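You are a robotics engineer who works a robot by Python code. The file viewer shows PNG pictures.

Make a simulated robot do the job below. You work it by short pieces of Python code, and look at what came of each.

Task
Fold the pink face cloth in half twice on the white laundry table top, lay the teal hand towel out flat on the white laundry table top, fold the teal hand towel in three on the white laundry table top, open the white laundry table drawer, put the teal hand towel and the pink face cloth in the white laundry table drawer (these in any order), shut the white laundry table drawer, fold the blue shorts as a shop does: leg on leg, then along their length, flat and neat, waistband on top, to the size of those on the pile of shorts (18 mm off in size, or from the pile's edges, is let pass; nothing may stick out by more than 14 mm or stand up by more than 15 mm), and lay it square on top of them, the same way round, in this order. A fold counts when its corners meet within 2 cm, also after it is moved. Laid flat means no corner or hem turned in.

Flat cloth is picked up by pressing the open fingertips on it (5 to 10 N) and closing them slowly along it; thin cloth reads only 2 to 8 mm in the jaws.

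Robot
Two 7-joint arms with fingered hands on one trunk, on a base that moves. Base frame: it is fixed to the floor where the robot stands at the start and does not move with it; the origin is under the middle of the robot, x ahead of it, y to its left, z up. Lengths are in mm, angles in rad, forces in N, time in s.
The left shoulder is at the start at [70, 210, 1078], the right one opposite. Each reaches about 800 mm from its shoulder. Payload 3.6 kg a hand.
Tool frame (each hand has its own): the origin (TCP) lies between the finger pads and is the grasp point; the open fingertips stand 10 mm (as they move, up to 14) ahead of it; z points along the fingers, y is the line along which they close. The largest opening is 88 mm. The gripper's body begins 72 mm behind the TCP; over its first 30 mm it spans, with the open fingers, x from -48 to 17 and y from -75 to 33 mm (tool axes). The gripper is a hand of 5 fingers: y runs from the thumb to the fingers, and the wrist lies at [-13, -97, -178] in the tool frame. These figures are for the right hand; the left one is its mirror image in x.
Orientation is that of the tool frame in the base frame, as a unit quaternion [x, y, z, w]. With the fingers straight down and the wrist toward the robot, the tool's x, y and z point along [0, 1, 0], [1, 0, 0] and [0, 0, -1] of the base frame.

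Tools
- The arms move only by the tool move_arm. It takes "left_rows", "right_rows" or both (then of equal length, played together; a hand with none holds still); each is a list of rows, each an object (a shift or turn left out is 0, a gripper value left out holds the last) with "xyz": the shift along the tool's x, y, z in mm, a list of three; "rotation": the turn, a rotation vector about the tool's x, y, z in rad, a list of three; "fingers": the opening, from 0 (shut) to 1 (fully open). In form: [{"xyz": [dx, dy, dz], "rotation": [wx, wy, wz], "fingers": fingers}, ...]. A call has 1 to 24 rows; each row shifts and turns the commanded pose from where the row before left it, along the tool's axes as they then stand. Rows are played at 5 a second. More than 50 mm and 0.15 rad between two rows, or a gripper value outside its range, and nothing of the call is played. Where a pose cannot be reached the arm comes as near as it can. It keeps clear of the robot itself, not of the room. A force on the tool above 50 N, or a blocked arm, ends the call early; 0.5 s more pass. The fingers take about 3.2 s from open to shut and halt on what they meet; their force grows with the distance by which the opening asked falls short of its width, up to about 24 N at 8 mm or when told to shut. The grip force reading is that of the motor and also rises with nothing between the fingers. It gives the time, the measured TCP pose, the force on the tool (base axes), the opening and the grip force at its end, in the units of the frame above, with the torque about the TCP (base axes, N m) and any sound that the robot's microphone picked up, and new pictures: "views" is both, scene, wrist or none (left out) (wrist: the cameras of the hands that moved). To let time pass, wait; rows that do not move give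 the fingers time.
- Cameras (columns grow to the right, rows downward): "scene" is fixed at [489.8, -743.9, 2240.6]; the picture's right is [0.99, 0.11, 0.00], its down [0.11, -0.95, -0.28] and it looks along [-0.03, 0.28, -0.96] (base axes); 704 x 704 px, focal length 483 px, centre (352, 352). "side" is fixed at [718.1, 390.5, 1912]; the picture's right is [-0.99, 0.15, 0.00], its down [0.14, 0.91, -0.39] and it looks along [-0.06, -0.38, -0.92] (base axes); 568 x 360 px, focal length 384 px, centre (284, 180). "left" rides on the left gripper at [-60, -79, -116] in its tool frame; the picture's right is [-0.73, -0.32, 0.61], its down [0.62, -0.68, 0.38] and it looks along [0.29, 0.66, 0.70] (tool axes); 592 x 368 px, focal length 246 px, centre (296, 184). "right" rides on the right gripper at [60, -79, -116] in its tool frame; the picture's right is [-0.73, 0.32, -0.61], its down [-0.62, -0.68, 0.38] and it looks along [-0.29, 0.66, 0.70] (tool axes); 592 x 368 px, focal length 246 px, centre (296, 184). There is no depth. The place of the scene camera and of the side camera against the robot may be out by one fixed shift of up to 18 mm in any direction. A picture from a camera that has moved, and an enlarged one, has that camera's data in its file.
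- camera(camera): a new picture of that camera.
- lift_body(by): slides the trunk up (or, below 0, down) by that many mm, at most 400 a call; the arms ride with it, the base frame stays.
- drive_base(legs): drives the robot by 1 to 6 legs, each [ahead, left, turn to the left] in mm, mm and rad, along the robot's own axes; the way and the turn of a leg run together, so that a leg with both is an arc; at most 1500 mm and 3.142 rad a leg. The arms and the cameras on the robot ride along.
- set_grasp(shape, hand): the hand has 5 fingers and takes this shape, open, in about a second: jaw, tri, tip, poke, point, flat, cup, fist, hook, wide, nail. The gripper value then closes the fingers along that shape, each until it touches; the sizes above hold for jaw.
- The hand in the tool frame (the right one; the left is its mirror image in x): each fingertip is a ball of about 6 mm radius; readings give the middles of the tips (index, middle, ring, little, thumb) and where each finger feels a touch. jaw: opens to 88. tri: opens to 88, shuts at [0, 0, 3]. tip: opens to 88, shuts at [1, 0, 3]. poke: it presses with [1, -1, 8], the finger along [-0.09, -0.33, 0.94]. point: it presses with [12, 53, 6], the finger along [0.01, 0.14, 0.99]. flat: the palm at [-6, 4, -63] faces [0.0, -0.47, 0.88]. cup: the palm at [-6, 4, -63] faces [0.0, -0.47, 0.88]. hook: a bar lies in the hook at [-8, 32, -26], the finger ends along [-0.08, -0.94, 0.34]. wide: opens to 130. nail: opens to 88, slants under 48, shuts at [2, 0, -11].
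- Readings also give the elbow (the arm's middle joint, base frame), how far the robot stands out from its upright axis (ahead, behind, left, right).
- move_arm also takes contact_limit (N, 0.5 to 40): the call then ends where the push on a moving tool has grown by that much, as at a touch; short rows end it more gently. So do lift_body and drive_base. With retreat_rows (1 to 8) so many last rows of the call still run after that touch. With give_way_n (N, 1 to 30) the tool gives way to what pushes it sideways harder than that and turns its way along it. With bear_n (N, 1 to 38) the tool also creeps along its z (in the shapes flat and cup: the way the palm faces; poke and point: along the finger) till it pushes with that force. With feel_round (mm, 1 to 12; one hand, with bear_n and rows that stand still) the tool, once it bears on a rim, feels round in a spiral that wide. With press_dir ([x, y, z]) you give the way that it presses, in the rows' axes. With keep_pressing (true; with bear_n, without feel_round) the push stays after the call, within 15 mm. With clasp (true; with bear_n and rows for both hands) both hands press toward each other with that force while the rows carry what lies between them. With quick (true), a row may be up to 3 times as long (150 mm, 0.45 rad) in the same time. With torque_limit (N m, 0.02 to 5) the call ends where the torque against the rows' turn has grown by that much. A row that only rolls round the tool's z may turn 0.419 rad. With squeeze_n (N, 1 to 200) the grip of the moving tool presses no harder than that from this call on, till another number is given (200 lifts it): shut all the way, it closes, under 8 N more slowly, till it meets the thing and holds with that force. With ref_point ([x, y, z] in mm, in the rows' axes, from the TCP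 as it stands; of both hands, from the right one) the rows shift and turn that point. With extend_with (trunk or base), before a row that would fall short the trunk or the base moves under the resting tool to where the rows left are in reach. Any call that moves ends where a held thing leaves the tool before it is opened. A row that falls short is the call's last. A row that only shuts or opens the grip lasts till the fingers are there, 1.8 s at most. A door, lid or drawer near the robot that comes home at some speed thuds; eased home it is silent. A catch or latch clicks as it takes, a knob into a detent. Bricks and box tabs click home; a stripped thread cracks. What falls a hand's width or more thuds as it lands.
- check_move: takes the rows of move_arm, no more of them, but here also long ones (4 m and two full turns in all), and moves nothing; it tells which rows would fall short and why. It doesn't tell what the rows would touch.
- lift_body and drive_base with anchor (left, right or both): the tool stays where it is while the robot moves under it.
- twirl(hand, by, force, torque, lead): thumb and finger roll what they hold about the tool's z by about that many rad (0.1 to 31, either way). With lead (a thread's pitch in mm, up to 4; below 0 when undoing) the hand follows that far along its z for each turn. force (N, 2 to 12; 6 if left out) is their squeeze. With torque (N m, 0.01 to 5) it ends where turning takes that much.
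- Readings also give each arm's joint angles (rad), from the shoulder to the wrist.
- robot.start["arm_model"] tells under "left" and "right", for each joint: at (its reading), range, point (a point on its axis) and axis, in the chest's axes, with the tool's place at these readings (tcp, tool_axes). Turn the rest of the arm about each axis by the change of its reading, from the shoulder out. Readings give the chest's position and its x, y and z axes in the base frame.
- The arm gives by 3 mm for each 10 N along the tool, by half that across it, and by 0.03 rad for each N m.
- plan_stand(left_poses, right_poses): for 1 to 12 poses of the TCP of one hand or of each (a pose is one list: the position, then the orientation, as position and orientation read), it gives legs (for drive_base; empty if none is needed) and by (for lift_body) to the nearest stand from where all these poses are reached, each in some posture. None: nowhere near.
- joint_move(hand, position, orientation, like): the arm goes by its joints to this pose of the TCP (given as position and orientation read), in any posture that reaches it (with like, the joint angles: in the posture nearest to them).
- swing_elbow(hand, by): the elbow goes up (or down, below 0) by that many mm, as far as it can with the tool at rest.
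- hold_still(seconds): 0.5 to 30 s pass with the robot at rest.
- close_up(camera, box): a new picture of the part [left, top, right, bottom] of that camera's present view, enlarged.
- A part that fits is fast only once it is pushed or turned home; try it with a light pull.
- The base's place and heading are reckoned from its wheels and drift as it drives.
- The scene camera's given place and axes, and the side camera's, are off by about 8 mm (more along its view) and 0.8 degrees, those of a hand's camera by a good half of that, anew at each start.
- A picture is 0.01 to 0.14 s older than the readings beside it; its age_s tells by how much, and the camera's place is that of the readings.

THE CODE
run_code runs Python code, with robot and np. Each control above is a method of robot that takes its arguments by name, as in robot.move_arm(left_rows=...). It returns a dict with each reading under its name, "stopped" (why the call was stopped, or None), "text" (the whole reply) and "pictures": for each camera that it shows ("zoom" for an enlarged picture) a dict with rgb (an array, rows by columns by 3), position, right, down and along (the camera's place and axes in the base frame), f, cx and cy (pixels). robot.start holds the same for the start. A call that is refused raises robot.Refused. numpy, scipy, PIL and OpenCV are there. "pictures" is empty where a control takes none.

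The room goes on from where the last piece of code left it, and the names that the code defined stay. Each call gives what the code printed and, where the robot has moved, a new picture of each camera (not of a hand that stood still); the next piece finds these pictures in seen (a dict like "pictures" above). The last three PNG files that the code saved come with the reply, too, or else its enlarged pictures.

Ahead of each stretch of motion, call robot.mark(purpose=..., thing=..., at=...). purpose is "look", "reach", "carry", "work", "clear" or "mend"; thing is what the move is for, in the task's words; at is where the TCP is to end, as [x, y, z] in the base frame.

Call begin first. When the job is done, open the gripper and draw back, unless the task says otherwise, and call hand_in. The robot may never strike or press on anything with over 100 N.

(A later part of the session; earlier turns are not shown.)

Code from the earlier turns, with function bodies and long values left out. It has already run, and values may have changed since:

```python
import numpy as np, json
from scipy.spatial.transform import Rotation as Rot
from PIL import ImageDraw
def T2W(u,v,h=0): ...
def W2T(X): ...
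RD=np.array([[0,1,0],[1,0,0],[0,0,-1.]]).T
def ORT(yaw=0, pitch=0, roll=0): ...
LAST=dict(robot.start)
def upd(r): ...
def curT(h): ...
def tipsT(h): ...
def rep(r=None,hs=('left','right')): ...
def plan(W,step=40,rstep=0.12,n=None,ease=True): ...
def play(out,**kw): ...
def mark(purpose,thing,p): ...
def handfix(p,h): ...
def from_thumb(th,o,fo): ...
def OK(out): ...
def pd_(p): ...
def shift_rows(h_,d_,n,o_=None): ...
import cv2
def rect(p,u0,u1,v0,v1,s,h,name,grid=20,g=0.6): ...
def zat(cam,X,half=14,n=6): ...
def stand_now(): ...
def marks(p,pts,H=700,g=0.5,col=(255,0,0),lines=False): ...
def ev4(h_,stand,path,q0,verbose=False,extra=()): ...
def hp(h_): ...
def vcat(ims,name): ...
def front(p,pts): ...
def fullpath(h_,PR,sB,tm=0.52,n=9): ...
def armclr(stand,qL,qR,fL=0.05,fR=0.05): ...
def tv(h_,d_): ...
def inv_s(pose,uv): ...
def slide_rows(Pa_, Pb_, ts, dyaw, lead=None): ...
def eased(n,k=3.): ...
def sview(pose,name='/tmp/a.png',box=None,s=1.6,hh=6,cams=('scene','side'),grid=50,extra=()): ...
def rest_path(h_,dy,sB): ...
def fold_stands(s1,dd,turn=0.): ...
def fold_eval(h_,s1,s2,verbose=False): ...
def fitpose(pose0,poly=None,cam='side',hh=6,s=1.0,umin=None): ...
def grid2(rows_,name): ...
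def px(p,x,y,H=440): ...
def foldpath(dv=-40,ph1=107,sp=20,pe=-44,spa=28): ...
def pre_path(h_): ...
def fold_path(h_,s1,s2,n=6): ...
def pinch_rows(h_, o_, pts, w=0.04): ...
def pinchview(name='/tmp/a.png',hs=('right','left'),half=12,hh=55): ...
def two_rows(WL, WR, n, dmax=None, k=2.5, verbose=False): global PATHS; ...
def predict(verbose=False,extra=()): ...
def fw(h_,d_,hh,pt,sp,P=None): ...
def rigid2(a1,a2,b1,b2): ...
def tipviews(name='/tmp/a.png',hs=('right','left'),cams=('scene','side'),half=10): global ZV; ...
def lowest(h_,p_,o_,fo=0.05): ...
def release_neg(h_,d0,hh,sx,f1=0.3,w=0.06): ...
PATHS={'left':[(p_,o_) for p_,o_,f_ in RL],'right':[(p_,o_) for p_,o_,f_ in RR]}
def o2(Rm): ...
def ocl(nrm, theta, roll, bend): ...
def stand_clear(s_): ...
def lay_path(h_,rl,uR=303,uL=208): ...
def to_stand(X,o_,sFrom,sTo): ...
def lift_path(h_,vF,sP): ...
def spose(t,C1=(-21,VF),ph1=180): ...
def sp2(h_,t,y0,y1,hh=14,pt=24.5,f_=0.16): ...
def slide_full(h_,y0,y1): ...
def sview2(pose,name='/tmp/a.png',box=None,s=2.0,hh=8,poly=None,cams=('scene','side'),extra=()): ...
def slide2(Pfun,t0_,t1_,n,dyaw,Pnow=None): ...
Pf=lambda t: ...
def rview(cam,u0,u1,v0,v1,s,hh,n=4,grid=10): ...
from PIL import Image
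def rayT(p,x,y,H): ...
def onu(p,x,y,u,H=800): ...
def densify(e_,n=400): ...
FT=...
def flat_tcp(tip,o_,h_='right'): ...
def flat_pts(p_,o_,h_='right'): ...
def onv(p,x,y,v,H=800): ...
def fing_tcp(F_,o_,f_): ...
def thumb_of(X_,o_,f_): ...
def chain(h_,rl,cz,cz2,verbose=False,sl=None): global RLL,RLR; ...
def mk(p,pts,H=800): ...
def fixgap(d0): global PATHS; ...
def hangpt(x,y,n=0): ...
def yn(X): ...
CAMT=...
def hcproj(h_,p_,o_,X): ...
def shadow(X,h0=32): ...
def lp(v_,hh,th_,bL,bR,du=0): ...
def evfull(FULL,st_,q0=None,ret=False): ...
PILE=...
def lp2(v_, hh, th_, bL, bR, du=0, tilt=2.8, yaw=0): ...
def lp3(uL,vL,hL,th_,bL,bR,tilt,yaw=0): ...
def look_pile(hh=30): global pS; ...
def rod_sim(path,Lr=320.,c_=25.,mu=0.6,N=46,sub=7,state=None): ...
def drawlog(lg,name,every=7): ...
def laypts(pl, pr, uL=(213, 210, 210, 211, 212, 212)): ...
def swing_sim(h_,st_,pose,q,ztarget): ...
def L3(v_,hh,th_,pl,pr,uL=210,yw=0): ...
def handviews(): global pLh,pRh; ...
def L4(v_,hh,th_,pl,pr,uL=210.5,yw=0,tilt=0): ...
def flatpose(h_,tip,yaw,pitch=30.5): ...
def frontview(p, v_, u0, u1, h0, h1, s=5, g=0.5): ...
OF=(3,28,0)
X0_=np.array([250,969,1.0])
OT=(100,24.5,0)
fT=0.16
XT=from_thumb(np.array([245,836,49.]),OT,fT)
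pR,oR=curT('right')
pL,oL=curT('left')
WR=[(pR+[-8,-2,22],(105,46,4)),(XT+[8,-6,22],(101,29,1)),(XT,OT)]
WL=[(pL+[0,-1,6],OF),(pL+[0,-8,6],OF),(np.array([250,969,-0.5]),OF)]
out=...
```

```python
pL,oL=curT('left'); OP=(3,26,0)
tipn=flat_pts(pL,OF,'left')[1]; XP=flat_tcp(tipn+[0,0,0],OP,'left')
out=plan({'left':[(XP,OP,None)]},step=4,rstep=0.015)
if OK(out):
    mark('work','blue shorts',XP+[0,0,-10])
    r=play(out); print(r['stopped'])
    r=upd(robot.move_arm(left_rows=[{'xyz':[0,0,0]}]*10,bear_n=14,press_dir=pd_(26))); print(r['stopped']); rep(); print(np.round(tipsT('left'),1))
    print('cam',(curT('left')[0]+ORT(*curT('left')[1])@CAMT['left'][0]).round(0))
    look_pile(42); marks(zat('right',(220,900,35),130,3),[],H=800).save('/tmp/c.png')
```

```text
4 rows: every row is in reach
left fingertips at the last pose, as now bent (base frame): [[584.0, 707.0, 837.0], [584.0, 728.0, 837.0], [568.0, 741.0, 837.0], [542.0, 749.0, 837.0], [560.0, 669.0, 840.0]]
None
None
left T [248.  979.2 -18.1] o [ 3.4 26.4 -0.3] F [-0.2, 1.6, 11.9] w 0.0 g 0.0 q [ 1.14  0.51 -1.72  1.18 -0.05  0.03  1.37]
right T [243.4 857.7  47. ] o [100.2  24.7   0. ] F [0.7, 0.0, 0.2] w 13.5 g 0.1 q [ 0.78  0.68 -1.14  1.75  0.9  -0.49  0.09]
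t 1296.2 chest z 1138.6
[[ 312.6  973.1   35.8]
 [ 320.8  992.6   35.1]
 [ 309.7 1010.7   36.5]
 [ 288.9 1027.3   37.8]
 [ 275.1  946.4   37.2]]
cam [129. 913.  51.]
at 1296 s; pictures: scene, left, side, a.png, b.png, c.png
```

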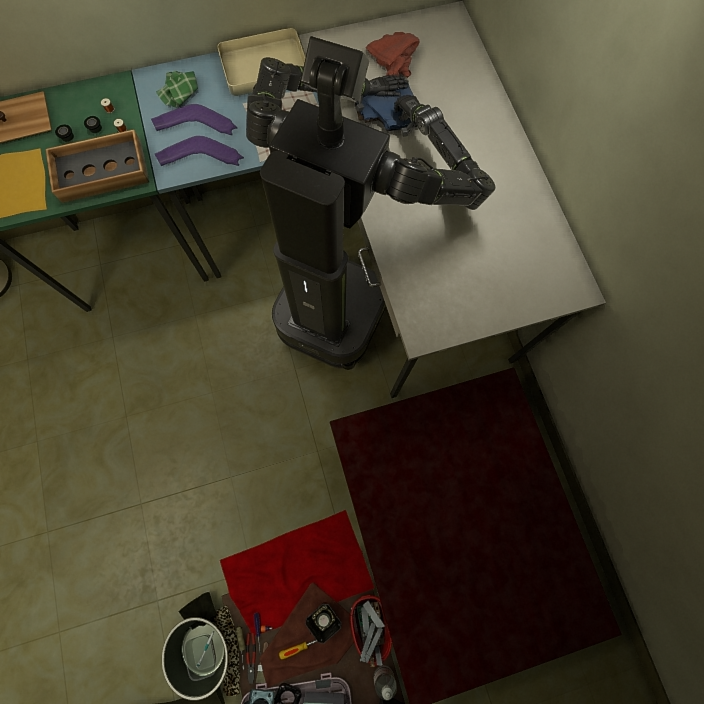

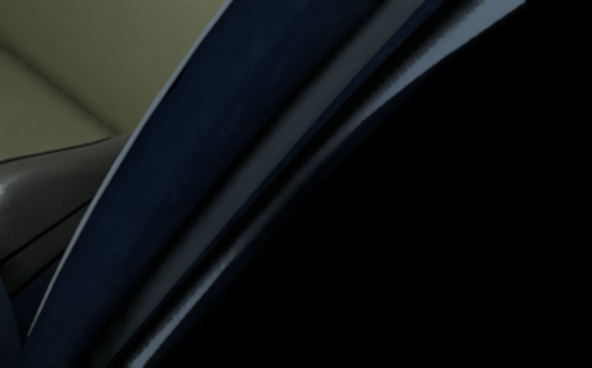

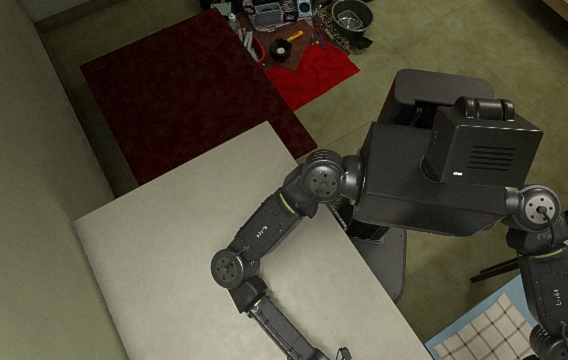

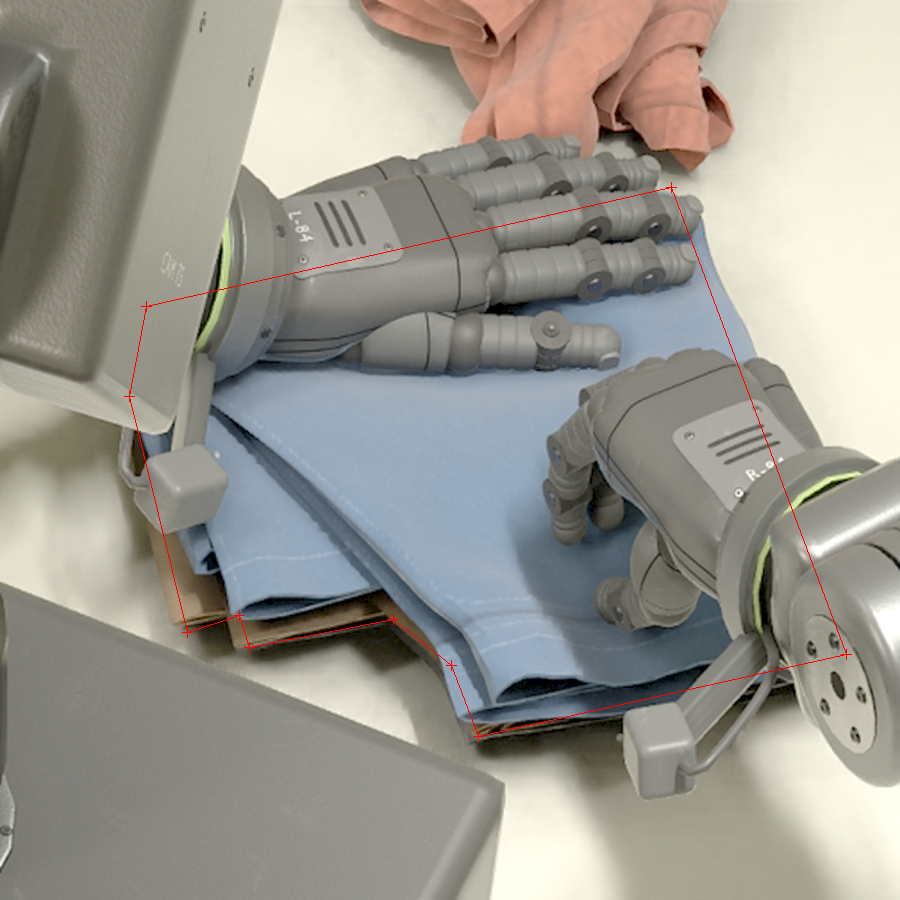

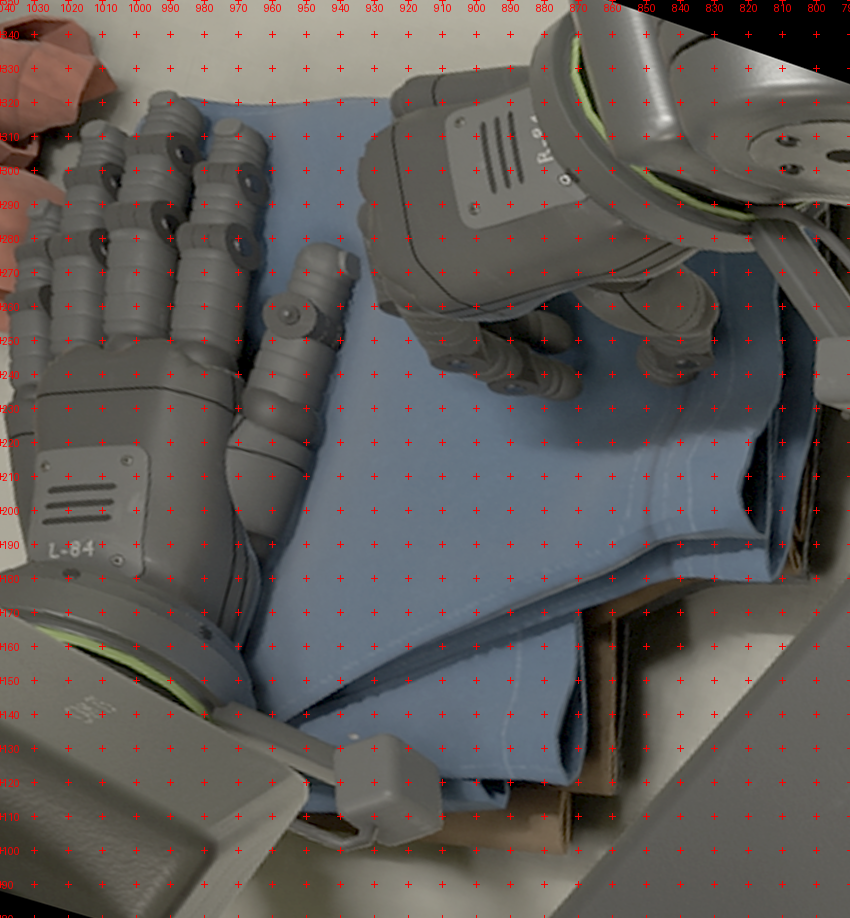

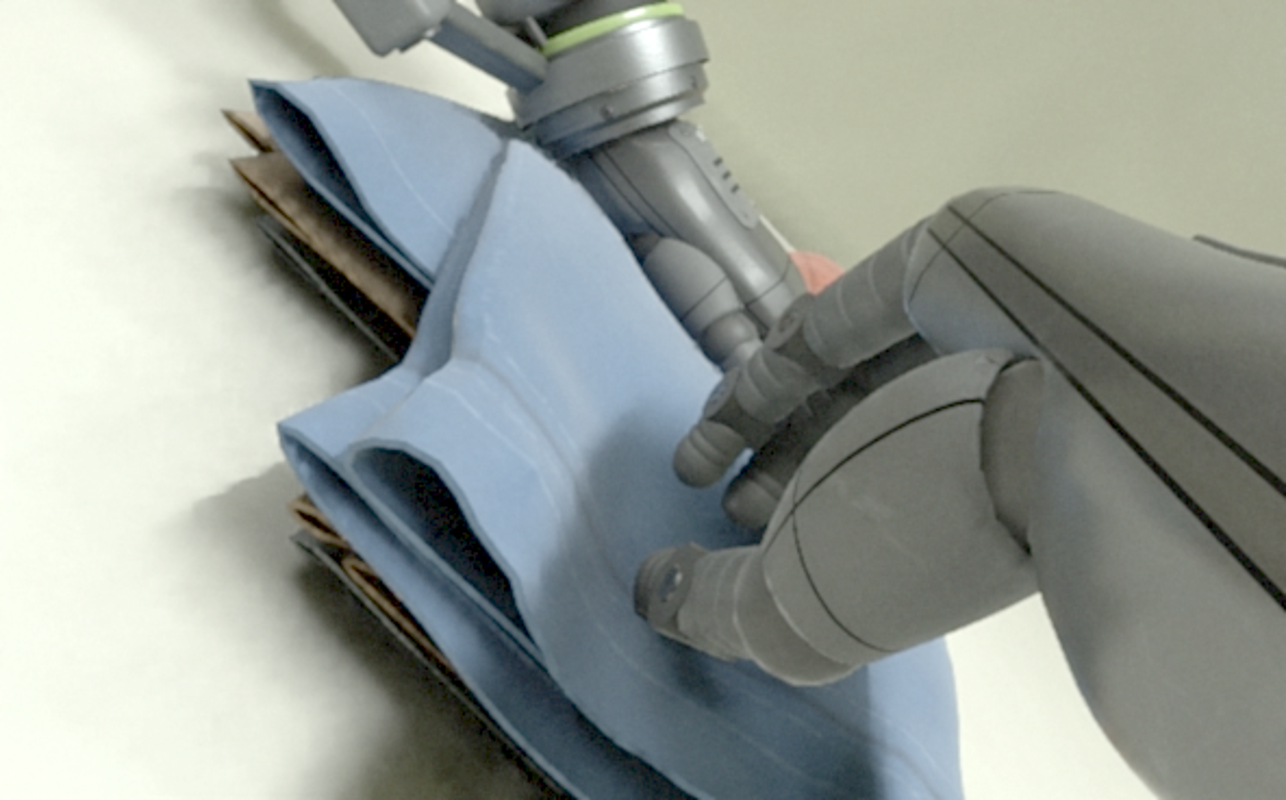

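```python
import time, inspect
print(curT('left'),curT('right'))
print(PILE)
```

```text
(array([247.972, 979.157, -18.1  ]), array([ 3.434, 26.366, -0.348])) (array([243.41, 857.66,  47.  ]), array([100.166,  24.694,   0.047]))
[(319.5, 818, 22), (190, 820, 22), (190, 850, 22), (177, 873, 22), (127, 875, 22), (128, 890, 20), (110, 890, 18), (118, 985, 22), (132, 1012, 30), (320, 1010, 32), (319.5, 818, 22)]
at 1296 s; pictures: none, as the robot has not moved
```

```python
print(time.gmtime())
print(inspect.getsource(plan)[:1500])
look_pile(40)
pRh=handfix(robot.camera(camera='right')['pictures']['right'],'right'); pLh=handfix(robot.camera(camera='left')['pictures']['left'],'left')
vcat([marks(pRh,PILE,H=500,lines=True),marks(pLh,PILE,H=500,lines=True)]).save('/tmp/c.png')
rep()
```

```text
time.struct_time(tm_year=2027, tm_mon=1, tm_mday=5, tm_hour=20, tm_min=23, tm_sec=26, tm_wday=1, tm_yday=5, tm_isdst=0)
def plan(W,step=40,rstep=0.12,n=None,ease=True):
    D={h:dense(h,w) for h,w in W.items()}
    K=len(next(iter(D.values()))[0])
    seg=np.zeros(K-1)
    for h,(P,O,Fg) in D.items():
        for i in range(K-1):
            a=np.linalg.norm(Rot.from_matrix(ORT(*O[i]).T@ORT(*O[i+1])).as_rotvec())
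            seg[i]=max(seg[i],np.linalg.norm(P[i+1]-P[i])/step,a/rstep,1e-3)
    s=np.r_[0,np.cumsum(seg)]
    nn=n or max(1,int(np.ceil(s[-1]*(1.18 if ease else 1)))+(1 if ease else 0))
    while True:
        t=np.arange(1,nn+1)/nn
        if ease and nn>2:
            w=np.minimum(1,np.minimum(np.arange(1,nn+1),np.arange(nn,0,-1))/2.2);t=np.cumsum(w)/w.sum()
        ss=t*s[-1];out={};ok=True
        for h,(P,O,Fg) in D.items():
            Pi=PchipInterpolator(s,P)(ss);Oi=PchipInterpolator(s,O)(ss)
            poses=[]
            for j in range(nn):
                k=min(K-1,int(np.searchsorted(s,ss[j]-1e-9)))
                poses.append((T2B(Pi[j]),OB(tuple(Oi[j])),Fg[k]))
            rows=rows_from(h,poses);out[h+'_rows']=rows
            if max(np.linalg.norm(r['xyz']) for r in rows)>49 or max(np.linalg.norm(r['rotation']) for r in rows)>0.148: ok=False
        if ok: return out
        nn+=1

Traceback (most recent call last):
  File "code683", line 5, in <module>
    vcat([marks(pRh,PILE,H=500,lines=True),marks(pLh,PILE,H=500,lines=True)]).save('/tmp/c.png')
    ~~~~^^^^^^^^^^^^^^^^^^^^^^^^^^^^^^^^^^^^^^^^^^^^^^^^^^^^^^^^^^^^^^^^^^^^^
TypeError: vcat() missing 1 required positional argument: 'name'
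at 1296 s; pictures: a.png, b.png
```

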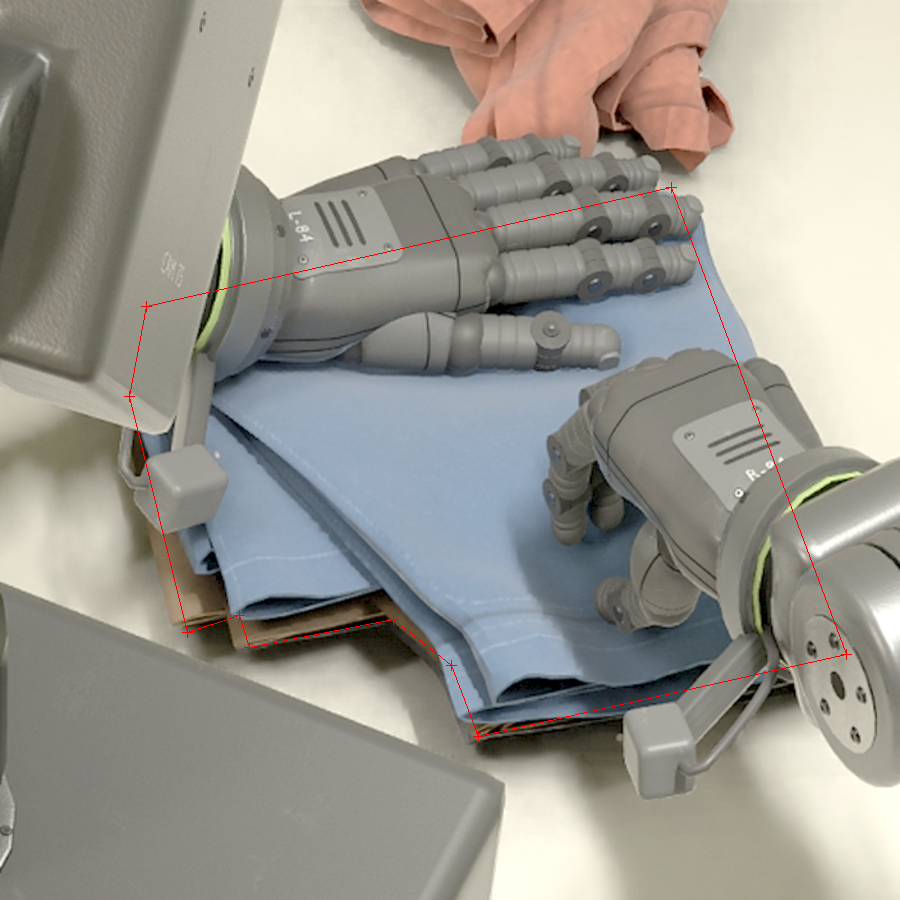

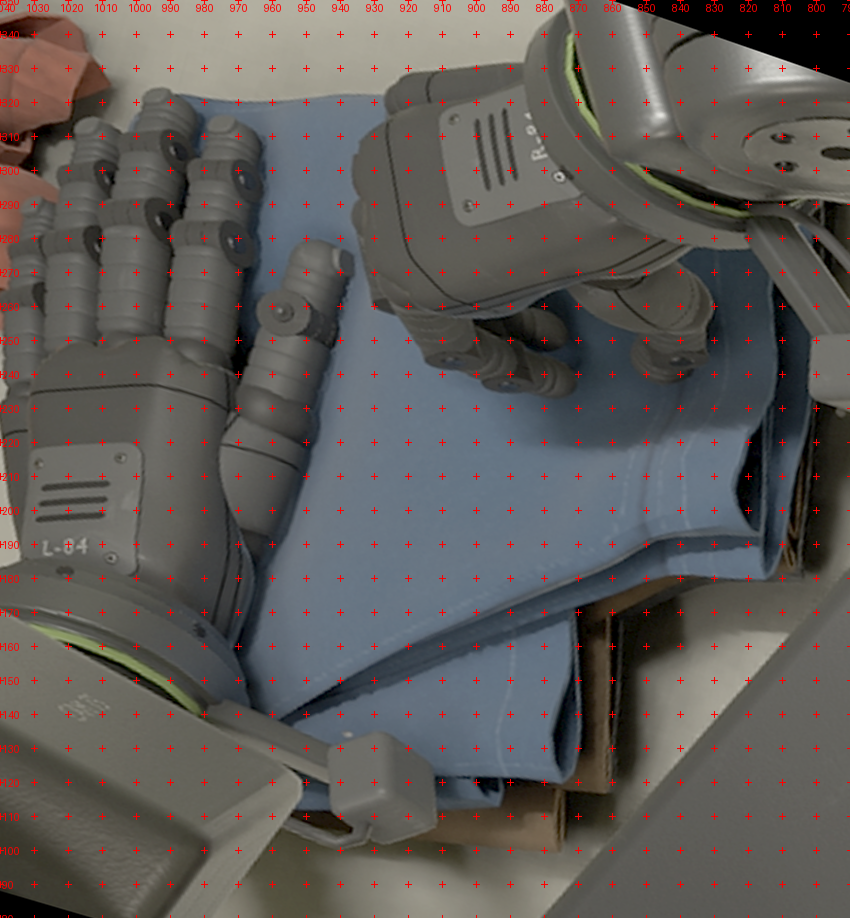

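```python
pL,oL=curT('left'); pR,oR=curT('right')
o2=(3,28,0)
tL=flat_tcp((250,992,88),o2,'left'); print(tL)
WL=[(pL+[0,0,30],oL),(pL+[-8,0,52],(3.3,26.8,0)),(tL,o2)]
WR=[(pR+[0,-1,20],oR),((262,835,72),(102,33,1.5)),((305,805,56),(106.7,53.2,4.8))]
out=two_rows(WL,WR,12)
predict(verbose=False)
print(OK(out))
for p_,o_ in PATHS['right']: print(p_.round(0),thumb_of(p_,o_,0.16).round(0))
for p_,o_ in PATHS['left']: print(p_.round(0),flat_pts(p_,o_,'left')[:,2].round(0))
```

```text
[182.376 979.744  39.633]
max step [np.float64(12.5), np.float64(15.1)] max turn [np.float64(0.005), np.float64(0.082)] spacing [137.3 165.1 214.1]
left score 0.58 [ 1.25  0.77 -1.78  1.54 -0.04 -0.04  1.4 ]
right score 0.49 [ 0.37  0.62 -0.55  1.44  2.37 -0.73 -1.63]
arm clearance 71
12 rows: every row is in reach
left fingertips at the last pose, as now bent (base frame): [[523.0, 681.0, 870.0], [522.0, 702.0, 870.0], [506.0, 715.0, 871.0], [480.0, 723.0, 871.0], [498.0, 641.0, 871.0]]
right fingertips at the last pose, as now bent (base frame): [[633.0, 554.0, 844.0], [643.0, 563.0, 844.0], [655.0, 571.0, 846.0], [669.0, 575.0, 853.0], [647.0, 544.0, 822.0]]
True
[243. 858.  52.] [245. 846.  44.]
[243. 857.  61.] [245. 846.  53.]
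[243. 856.  67.] [246. 845.  59.]
[249. 849.  70.] [251. 838.  62.]
[259. 838.  72.] [261. 827.  62.]
[267. 830.  72.] [269. 821.  62.]
[275. 824.  71.] [277. 815.  60.]
[282. 818.  69.] [284. 810.  58.]
[289. 813.  66.] [291. 805.  55.]
[296. 809.  62.] [298. 802.  50.]
[302. 806.  58.] [304. 800.  46.]
[305. 805.  56.] [307. 799.  43.]
[248. 979. -12.] [ 39.  35.  36.  36.  45.  47.  58. 105.]
[248. 979.   0.] [ 51.  47.  48.  48.  57.  59.  70. 117.]
[248. 979.  13.] [ 63.  59.  60.  61.  70.  71.  82. 129.]
[246. 979.  25.] [ 75.  71.  72.  72.  81.  83.  93. 140.]
[241. 979.  33.] [ 83.  80.  81.  81.  90.  91. 101. 148.]
[236. 979.  35.] [ 86.  82.  83.  84.  92.  93. 103. 150.]
[230. 979.  37.] [ 88.  84.  85.  85.  94.  95. 104. 151.]
[221. 979.  38.] [ 89.  86.  86.  87.  95.  96. 105. 152.]
[211. 979.  39.] [ 90.  87.  87.  88.  96.  97. 105. 152.]
[199. 980.  39.] [ 91.  87.  88.  88.  97.  97. 105. 152.]
[188. 980.  40.] [ 91.  88.  89.  89.  97.  97. 105. 151.]
[182. 980.  40.] [ 91.  88.  89.  89.  97.  97. 105. 151.]
at 1296 s; pictures: scene, side
```

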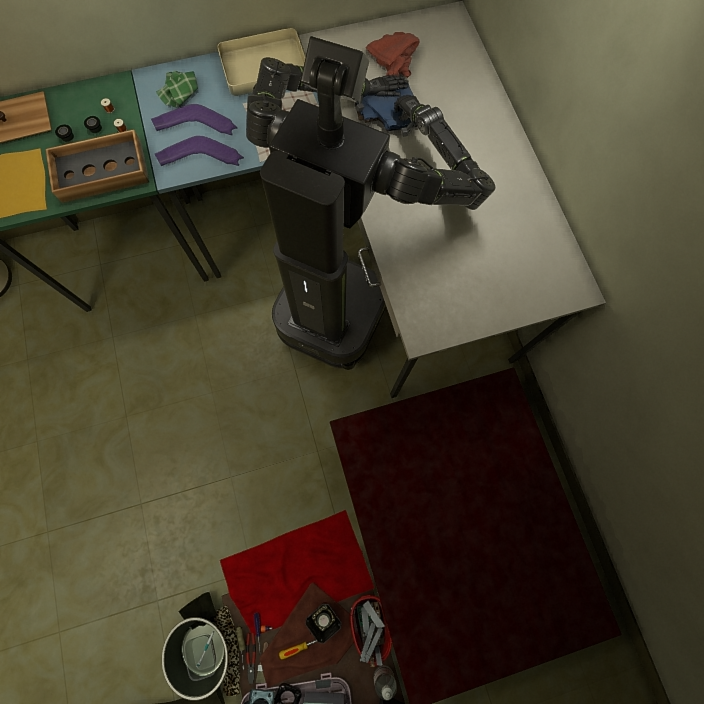

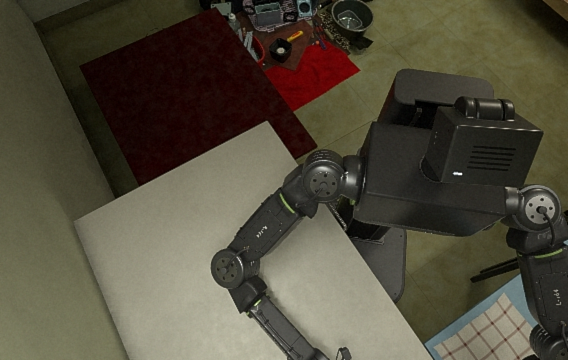

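```python
for i,r_ in enumerate(out['right_rows']):
    if i>=3: r_['fingers']=0.32
mark('clear','blue shorts',(305,805,56))
if OK(out):
    r=play(out); rep(r)
look_pile(40)
pRz=zat('right',(240,900,40),115,4)
frontview(pRz,998,90,350,0,80,5).save('/tmp/c.png')
```

```text
12 rows: every row is in reach
left fingertips at the last pose, as now bent (base frame): [[523.0, 681.0, 870.0], [522.0, 702.0, 870.0], [506.0, 715.0, 871.0], [480.0, 723.0, 871.0], [498.0, 641.0, 871.0]]
right fingertips at the last pose, as now bent (base frame): [[633.0, 554.0, 844.0], [643.0, 563.0, 844.0], [655.0, 571.0, 846.0], [669.0, 575.0, 853.0], [647.0, 544.0, 822.0]]
left T [182.  979.4  34.1] o [ 2.9 27.4 -0.1] F [-0.5, 1.5, 0.5] w 0.0 g 0.0 q [ 1.25  0.79 -1.78  1.57 -0.02 -0.05  1.38]
right T [304.8 804.6  55.8] o [106.7  53.    4.7] F [-0.3, 0.0, -0.7] w 27.3 g 0.0 q [ 0.37  0.64 -0.57  1.47  2.39 -0.7  -1.64]
t 1299.1 chest z 1138.0
at 1299 s; pictures: scene, right, left, side, a.png, b.png, c.png
```

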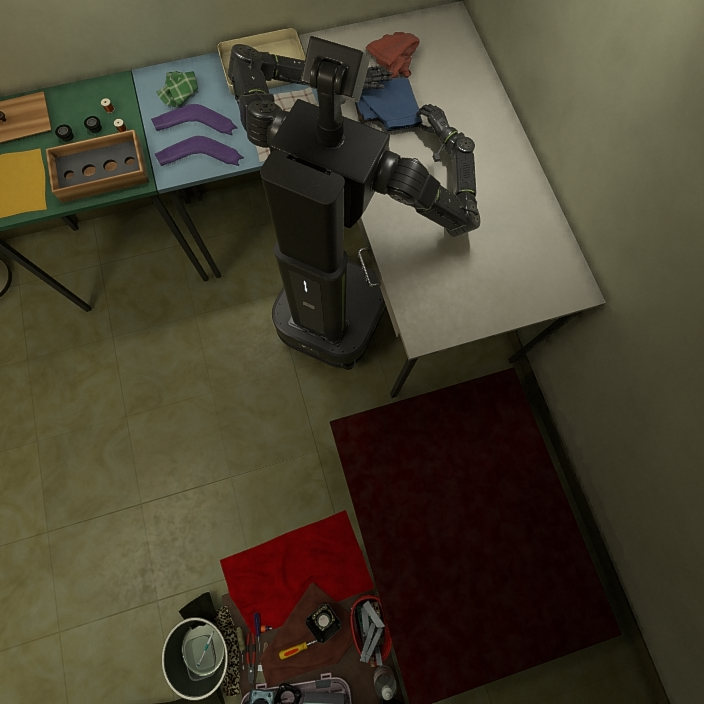

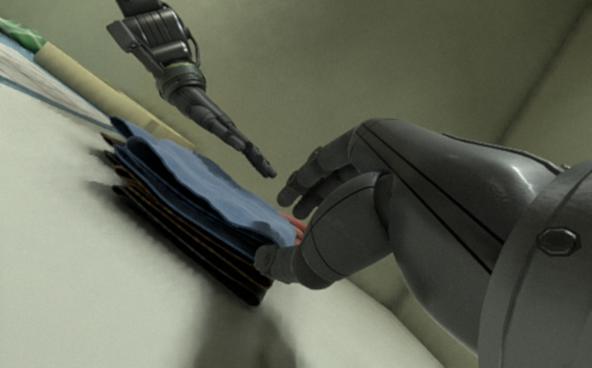

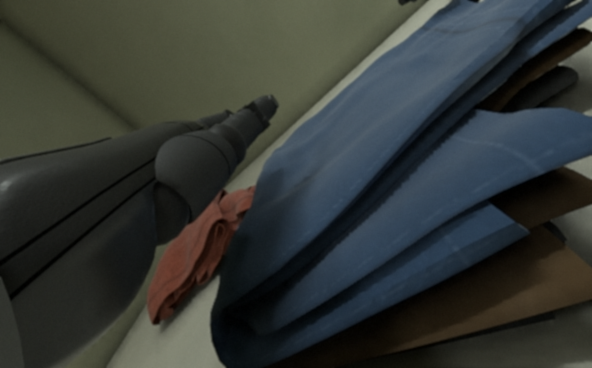

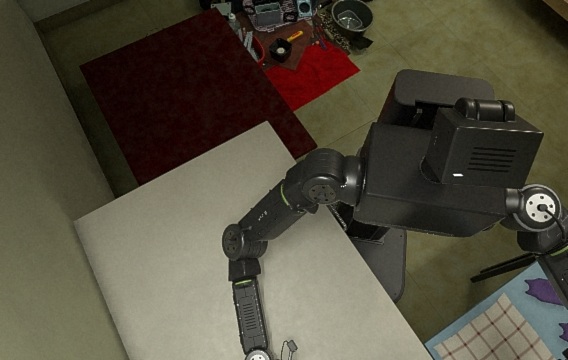

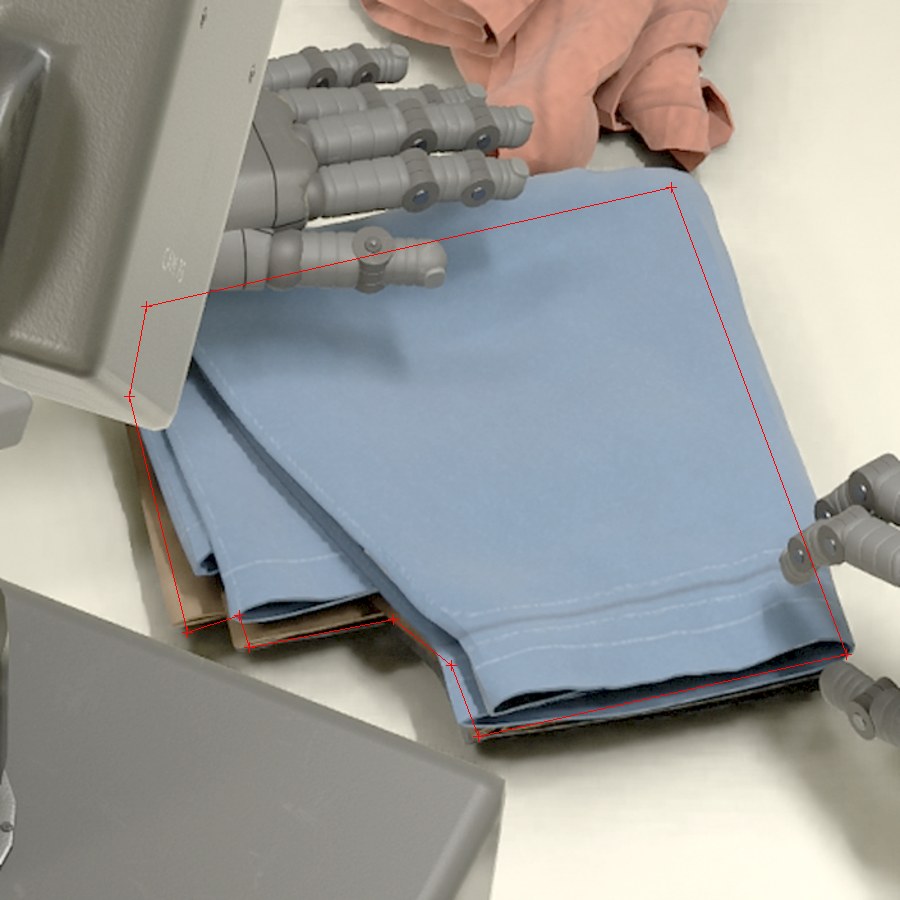

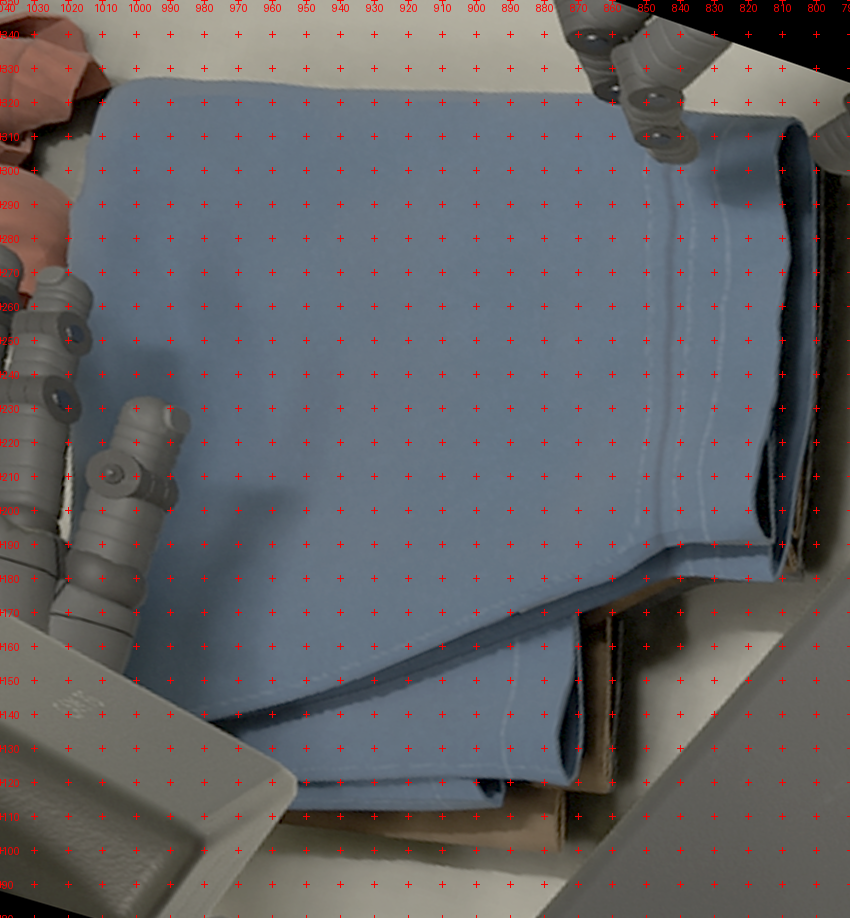

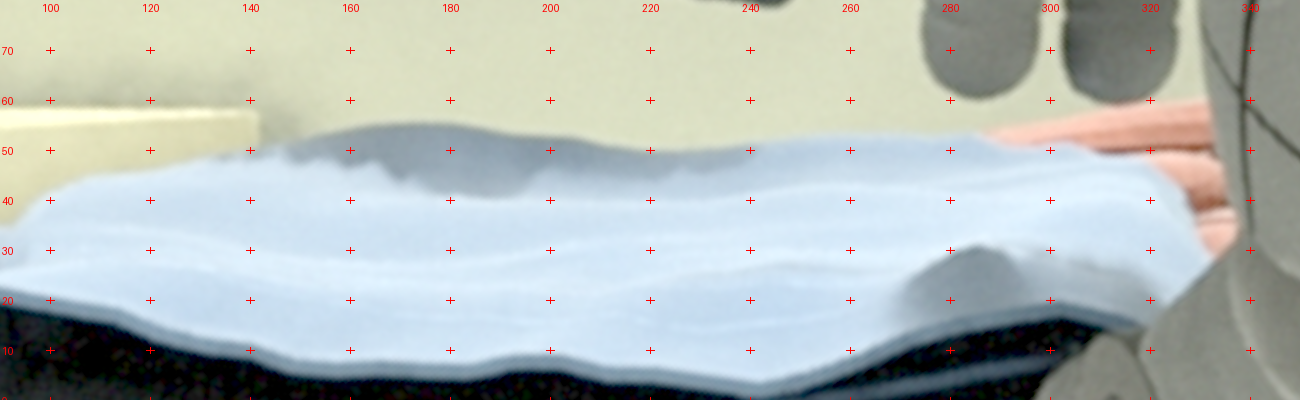

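```python
pW=zat('right',(250,812,30),110,4)
frontview(pW,812,160,340,-5,65,7,g=0.4).save('/tmp/a.png')
pS2=zat('scene',(255,815,35),20,6)
rect(pS2,165,335,780,860,7,35,None,grid=10,g=0.5).rotate(-90,expand=True).save('/tmp/b.png')
pLh=handfix(robot.camera(camera='left')['pictures']['left'],'left')
marks(pLh,PILE,H=736,lines=True).save('/tmp/c.png')
print(CAMT(pW) if callable(CAMT) and False else W2T(np.array(pW['position'])).round(1), W2T(np.array(pLh['position'])).round(1))
print(tipsT('left'))
```

```text
[302.3 658.8  67.8] [ 73.  914.2  94.9]
[[ 244.805  972.541   90.468]
 [ 253.968  992.122   88.703]
 [ 242.04  1010.241   85.773]
 [ 222.269 1026.981   90.912]
 [ 208.11   946.069   90.754]]
at 1299 s; pictures: a.png, b.png, c.png
```

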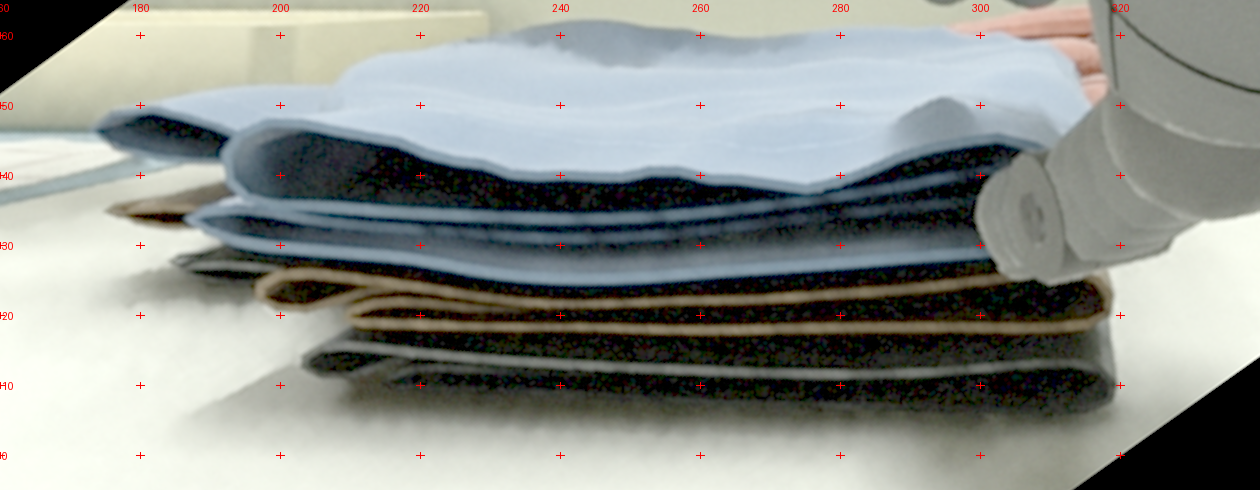

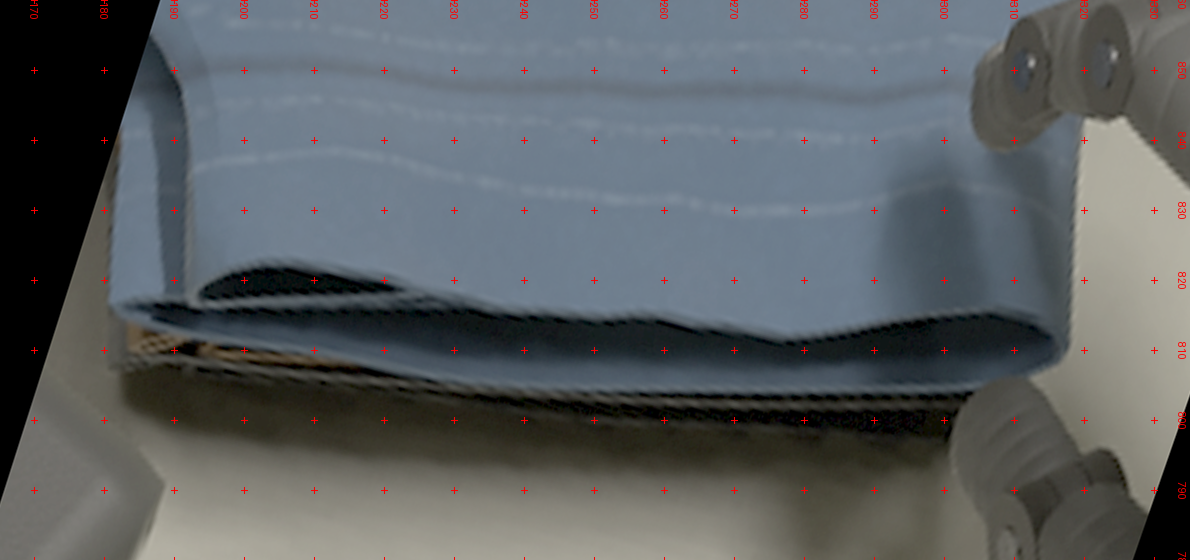

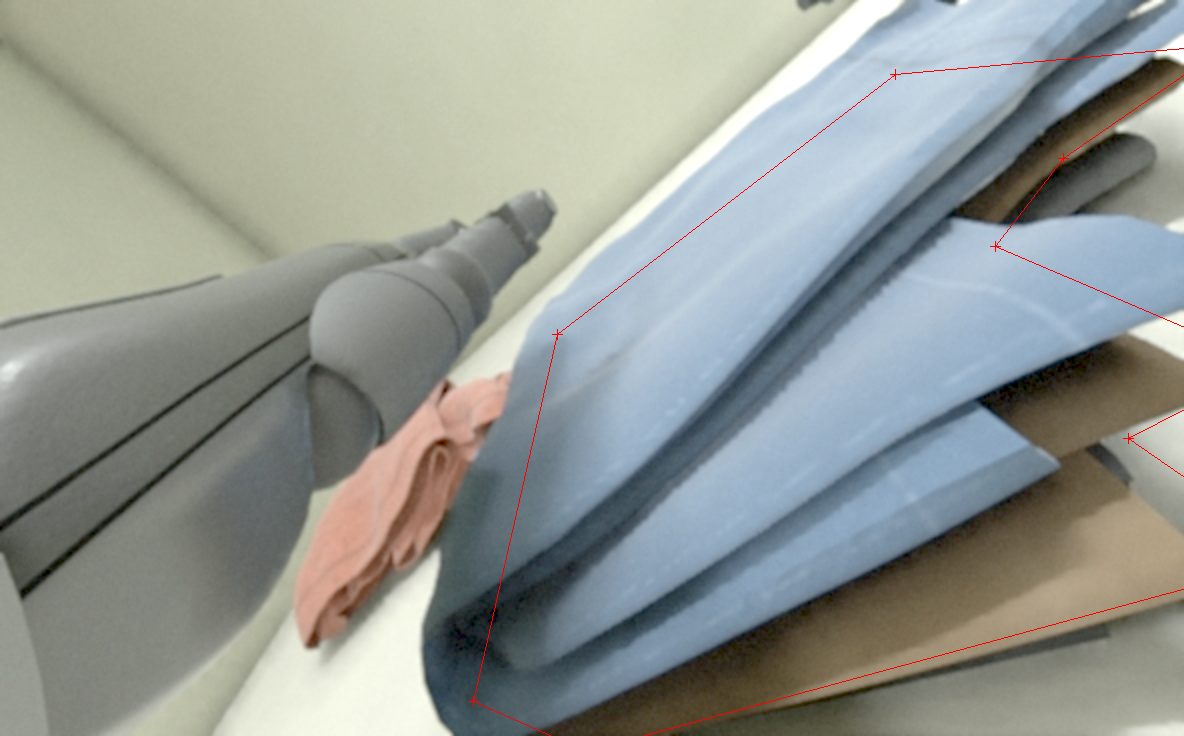

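```python
pRh=handfix(robot.camera(camera='right')['pictures']['right'],'right')
pR,oR=curT('right'); Rm=ORT(*oR)
def toolview(p,h_,x_,y0,y1,z0,z1,s=6,g=0.45):
    P_,O_r=curT(h_); Rm=ORT(*O_r)
    Y,Z=np.meshgrid(np.arange(y0,y1,1/s),np.arange(z0,z1,1/s)); X=P_+np.stack([np.full_like(Y,x_),Y,Z],-1).reshape(-1,3)@Rm.T
    O_=T2W(0,0,0); Xw=O_+X@np.array([T2W(1,0,0)-O_,T2W(0,1,0)-O_,T2W(0,0,1)-O_]); d_=Xw-np.array(p['position']); z_=d_@np.array(p['along'])
    mx=(p['cx']+p['f']*(d_@np.array(p['right']))/z_-0.5).reshape(Y.shape).astype(np.float32); my=(p['cy']+p['f']*(d_@np.array(p['down']))/z_-0.5).reshape(Y.shape).astype(np.float32)
    a_=cv2.remap(np.asarray(p['rgb'],np.float32),mx,my,cv2.INTER_CUBIC); a_=(np.clip(a_/np.percentile(a_,99.5),0,1)**g*255).astype(np.uint8); im=Image.fromarray(a_); d=ImageDraw.Draw(im)
    for z_ in range(z0,z1,10):
        d.text((2,(z_-z0)*s-5),str(z_),fill=(255,0,0))
        for y_ in range(y0,y1,10):
            x,y=(y_-y0)*s,(z_-z0)*s; d.line([x-3,y,x+3,y],fill=(255,0,0)); d.line([x,y-3,x,y+3],fill=(255,0,0))
    for y_ in range(y0,y1,10): d.text(((y_-y0)*s-8,2),str(y_),fill=(255,0,0))
    return im
toolview(pRh,'right',7,-60,70,-100,30).save('/tmp/a.png')
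print(((tipsT('right')-pR)@Rm).round(1))
pS3=zat('scene',(320,810,70),22,6); marks(pS3,list(tipsT('right')),H=800).save('/tmp/b.png')
print(stand_now())
```

```text
[[  4.5  19.3   3.2]
 [ -8.9  19.4   3.7]
 [-23.1  20.5   0.3]
 [-35.5  22.2 -10.1]
 [  0.3 -20.6   2.8]]
(np.float64(-138.47883382424376), np.float64(468.28949391693914), np.float64(0.8527327089502358), 1138.0)
at 1299 s; pictures: a.png, b.png
```

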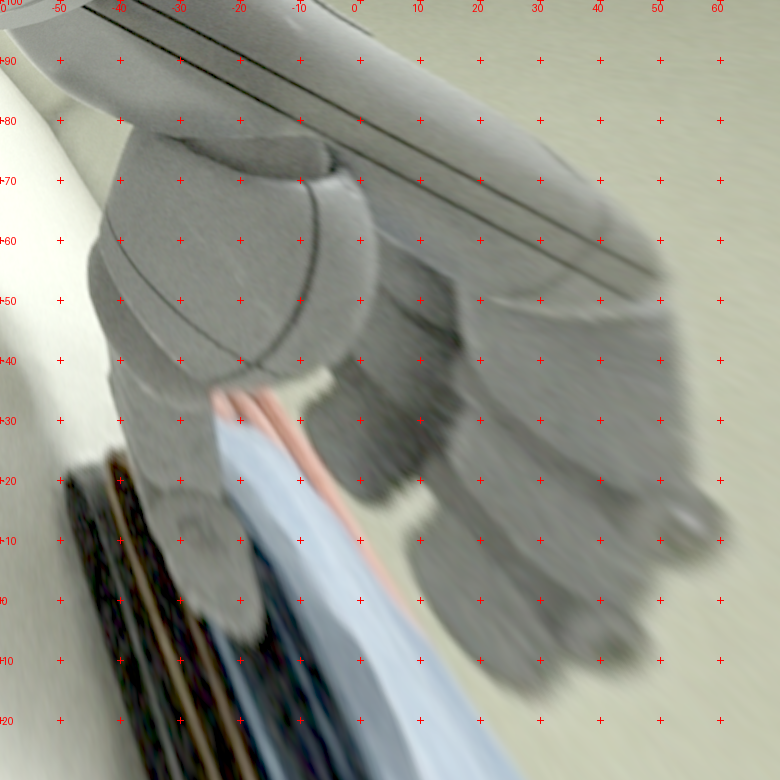

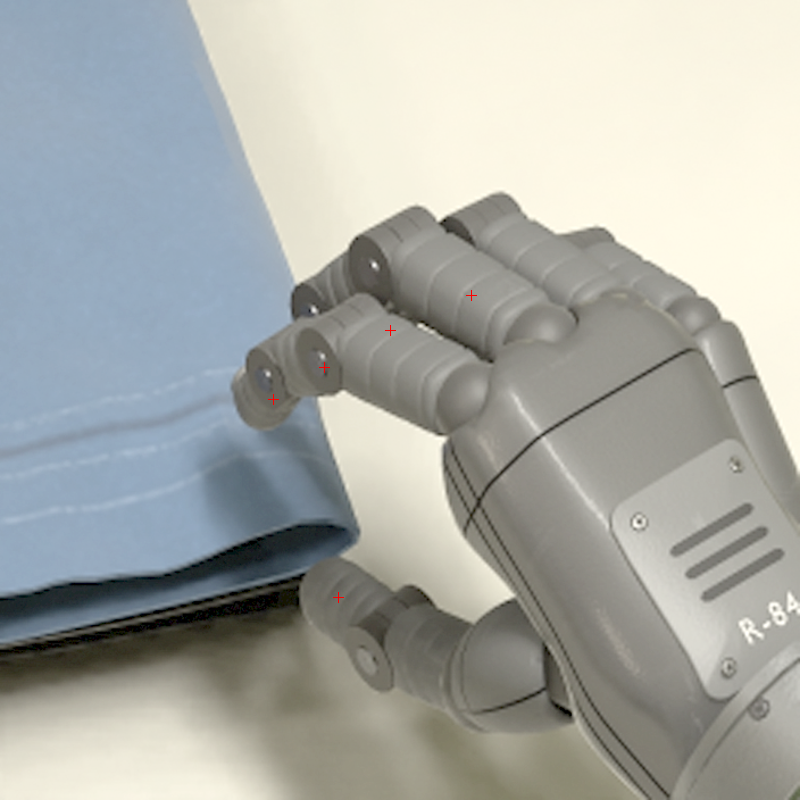

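```python
def eul(R_):
    y,pi_,r=Rot.from_matrix(R_@RD.T).as_euler('ZYX',degrees=True); return (y,-pi_,r)
def Rx_(a): return Rot.from_euler('x',a,degrees=True).as_matrix()
def Ry_(a): return Rot.from_euler('y',a,degrees=True).as_matrix()
def Rz_(a): return Rot.from_euler('z',a,degrees=True).as_matrix()
print(FT)
st=stand_now(); qR=LAST['right_joint angles']
for tilt in (0,15,30,45,60):
    R_=Ry_(tilt)@Rx_(90)@ORT(0,28,0)
    n_=R_@np.array([0,-0.47,0.88]); o_=eul(R_)
    tip=np.array([305,806,42-tilt*0.4]); P_=tip-R_@FT[1]
    best=None
    for q0 in (qR,[0.78,0.68,-1.14,1.75,0.9,-0.49,0.09],[0.5,0.5,-0.5,1.5,-1,0,0],[0.3,1.0,-1,1.5,0,0,1],[0.3,1.0,-1,1.5,0,0,-1]):
        s_,qs=ev4('right',st,[(P_,o_)]*3,q0)
        s_,qs=ev4('right',st,[(P_,o_)],qs[-1])
        if best is None or s_>best[0]: best=(s_,qs[-1])
    print(tilt,n_.round(2),np.round(o_),P_.round(),'%.2f'%best[0],best[1].round(2))
for pt in (15,25,30):
    for yw in (90,97):
        P_=np.array([272,775,20]); s_,qs=ev4('right',st,[(P_,(yw,pt,0))]*3,[0.78,0.68,-1.14,1.75,0.9,-0.49,0.09]); print(pt,yw,'%.2f'%s_,qs[-1].round(2))
print([j['range'] for j in robot.start['arm_model']['right']['joints']] if 'joints' in robot.start['arm_model']['right'] else robot.start['arm_model']['right'].keys())
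```

```text
[[   9.1   77.8  -17.3]
 [  -8.7   82.9  -10.7]
 [ -27.    75.7  -15.3]
 [ -46.    57.6  -25. ]
 [  37.6   46.8  -40.1]
 [  -6.     4.   -63. ]
 [  60.   -79.  -116. ]
 [ -13.   -97.  -178. ]]
0 [-0.  1. -0.] [-28.   0.  90.] [237. 854.  51.] -0.18 [ 0.02 -0.2  -0.56  1.46  1.43  0.99 -0.02]
15 [-0.  1.  0.] [-29. -13.  83.] [241. 854.  62.] -1.16 [ 0.42  0.17 -1.1   1.66 -0.86 -1.41 -3.  ]
30 [-0.  1.  0.] [-32. -26.  75.] [250. 854.  72.] -0.06 [ 0.09 -0.19 -0.54  1.78 -0.95 -1.2   2.68]
45 [-0.  1.  0.] [-37. -39.  65.] [263. 854.  78.] 0.14 [ 1.78  0.11 -2.4   1.85  0.73 -1.27 -1.9 ]
60 [-0.  1.  0.] [-47. -50.  51.] [278. 854.  81.] 0.25 [ 1.81  0.29 -2.32  1.86  0.82 -1.03 -2.03]
15 90 0.58 [ 0.63  0.86 -1.04  1.93  0.7  -0.67  0.33]
15 97 0.63 [ 0.73  0.89 -1.14  1.88  0.92 -0.58  0.12]
25 90 0.58 [ 0.49  0.88 -0.96  1.94  0.57 -0.45  0.36]
25 97 0.63 [ 0.63  0.92 -1.11  1.88  0.89 -0.34  0.1 ]
30 90 0.59 [ 0.41  0.87 -0.9   1.93  0.52 -0.34  0.36]
30 97 0.65 [ 0.6   0.94 -1.11  1.86  0.88 -0.21  0.08]
dict_keys(['at', 'range', 'point', 'axis', 'slides', 'tcp', 'tool_axes'])
at 1299 s; pictures: none, as the robot has not moved
```

```python
camT=W2T(np.array(pRh['position']))
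def tri2(X0,d0,X1,d1):
    d0=d0/np.linalg.norm(d0); d1=d1/np.linalg.norm(d1)
    t=np.linalg.lstsq(np.c_[d0,-d1],X1-X0,rcond=None)[0]; a=X0+t[0]*d0; b=X1+t[1]*d1; return (a+b)/2,np.linalg.norm(a-b)
for nm,(sx,sy),(y_,z_) in (('DIP',(265,379),(41,5.5)),('PIP',(318,362),(54.5,-13.5))):
    for off in ((0,0),(13,0)):
        X0,d0=rayT(pS3,sx+off[0],sy+off[1],800); X,e=tri2(X0,d0,camT,pR+Rm@np.array([7,y_,z_])-camT); print(nm,((X-pR)@Rm).round(1),round(e,1))
# middle and ring pins on assumed planes
for nm,(sx,sy),x_ in (('mDIP',(310,310),-1),('mPIP',(372,263),0),('rPIP',(460,232),-17)):
    X0,d0=rayT(pS3,sx+13,sy,800); a=(X0-pR)@Rm; b=d0@Rm; print(nm,(a+b*(x_-a[0])/b[0]).round(1))
```

```text
DIP [12.7 27.7 -8. ] 0.8
DIP [12.2 27.  -9.5] 1.4
PIP [ 15.1  33.4 -29.6] 1.1
PIP [ 14.5  32.7 -30.9] 1.1
mDIP [ -1.   34.6 -10.9]
mPIP [  0.   45.  -34.6]
rPIP [-17.   43.6 -39.9]
at 1299 s; pictures: none, as the robot has not moved
```

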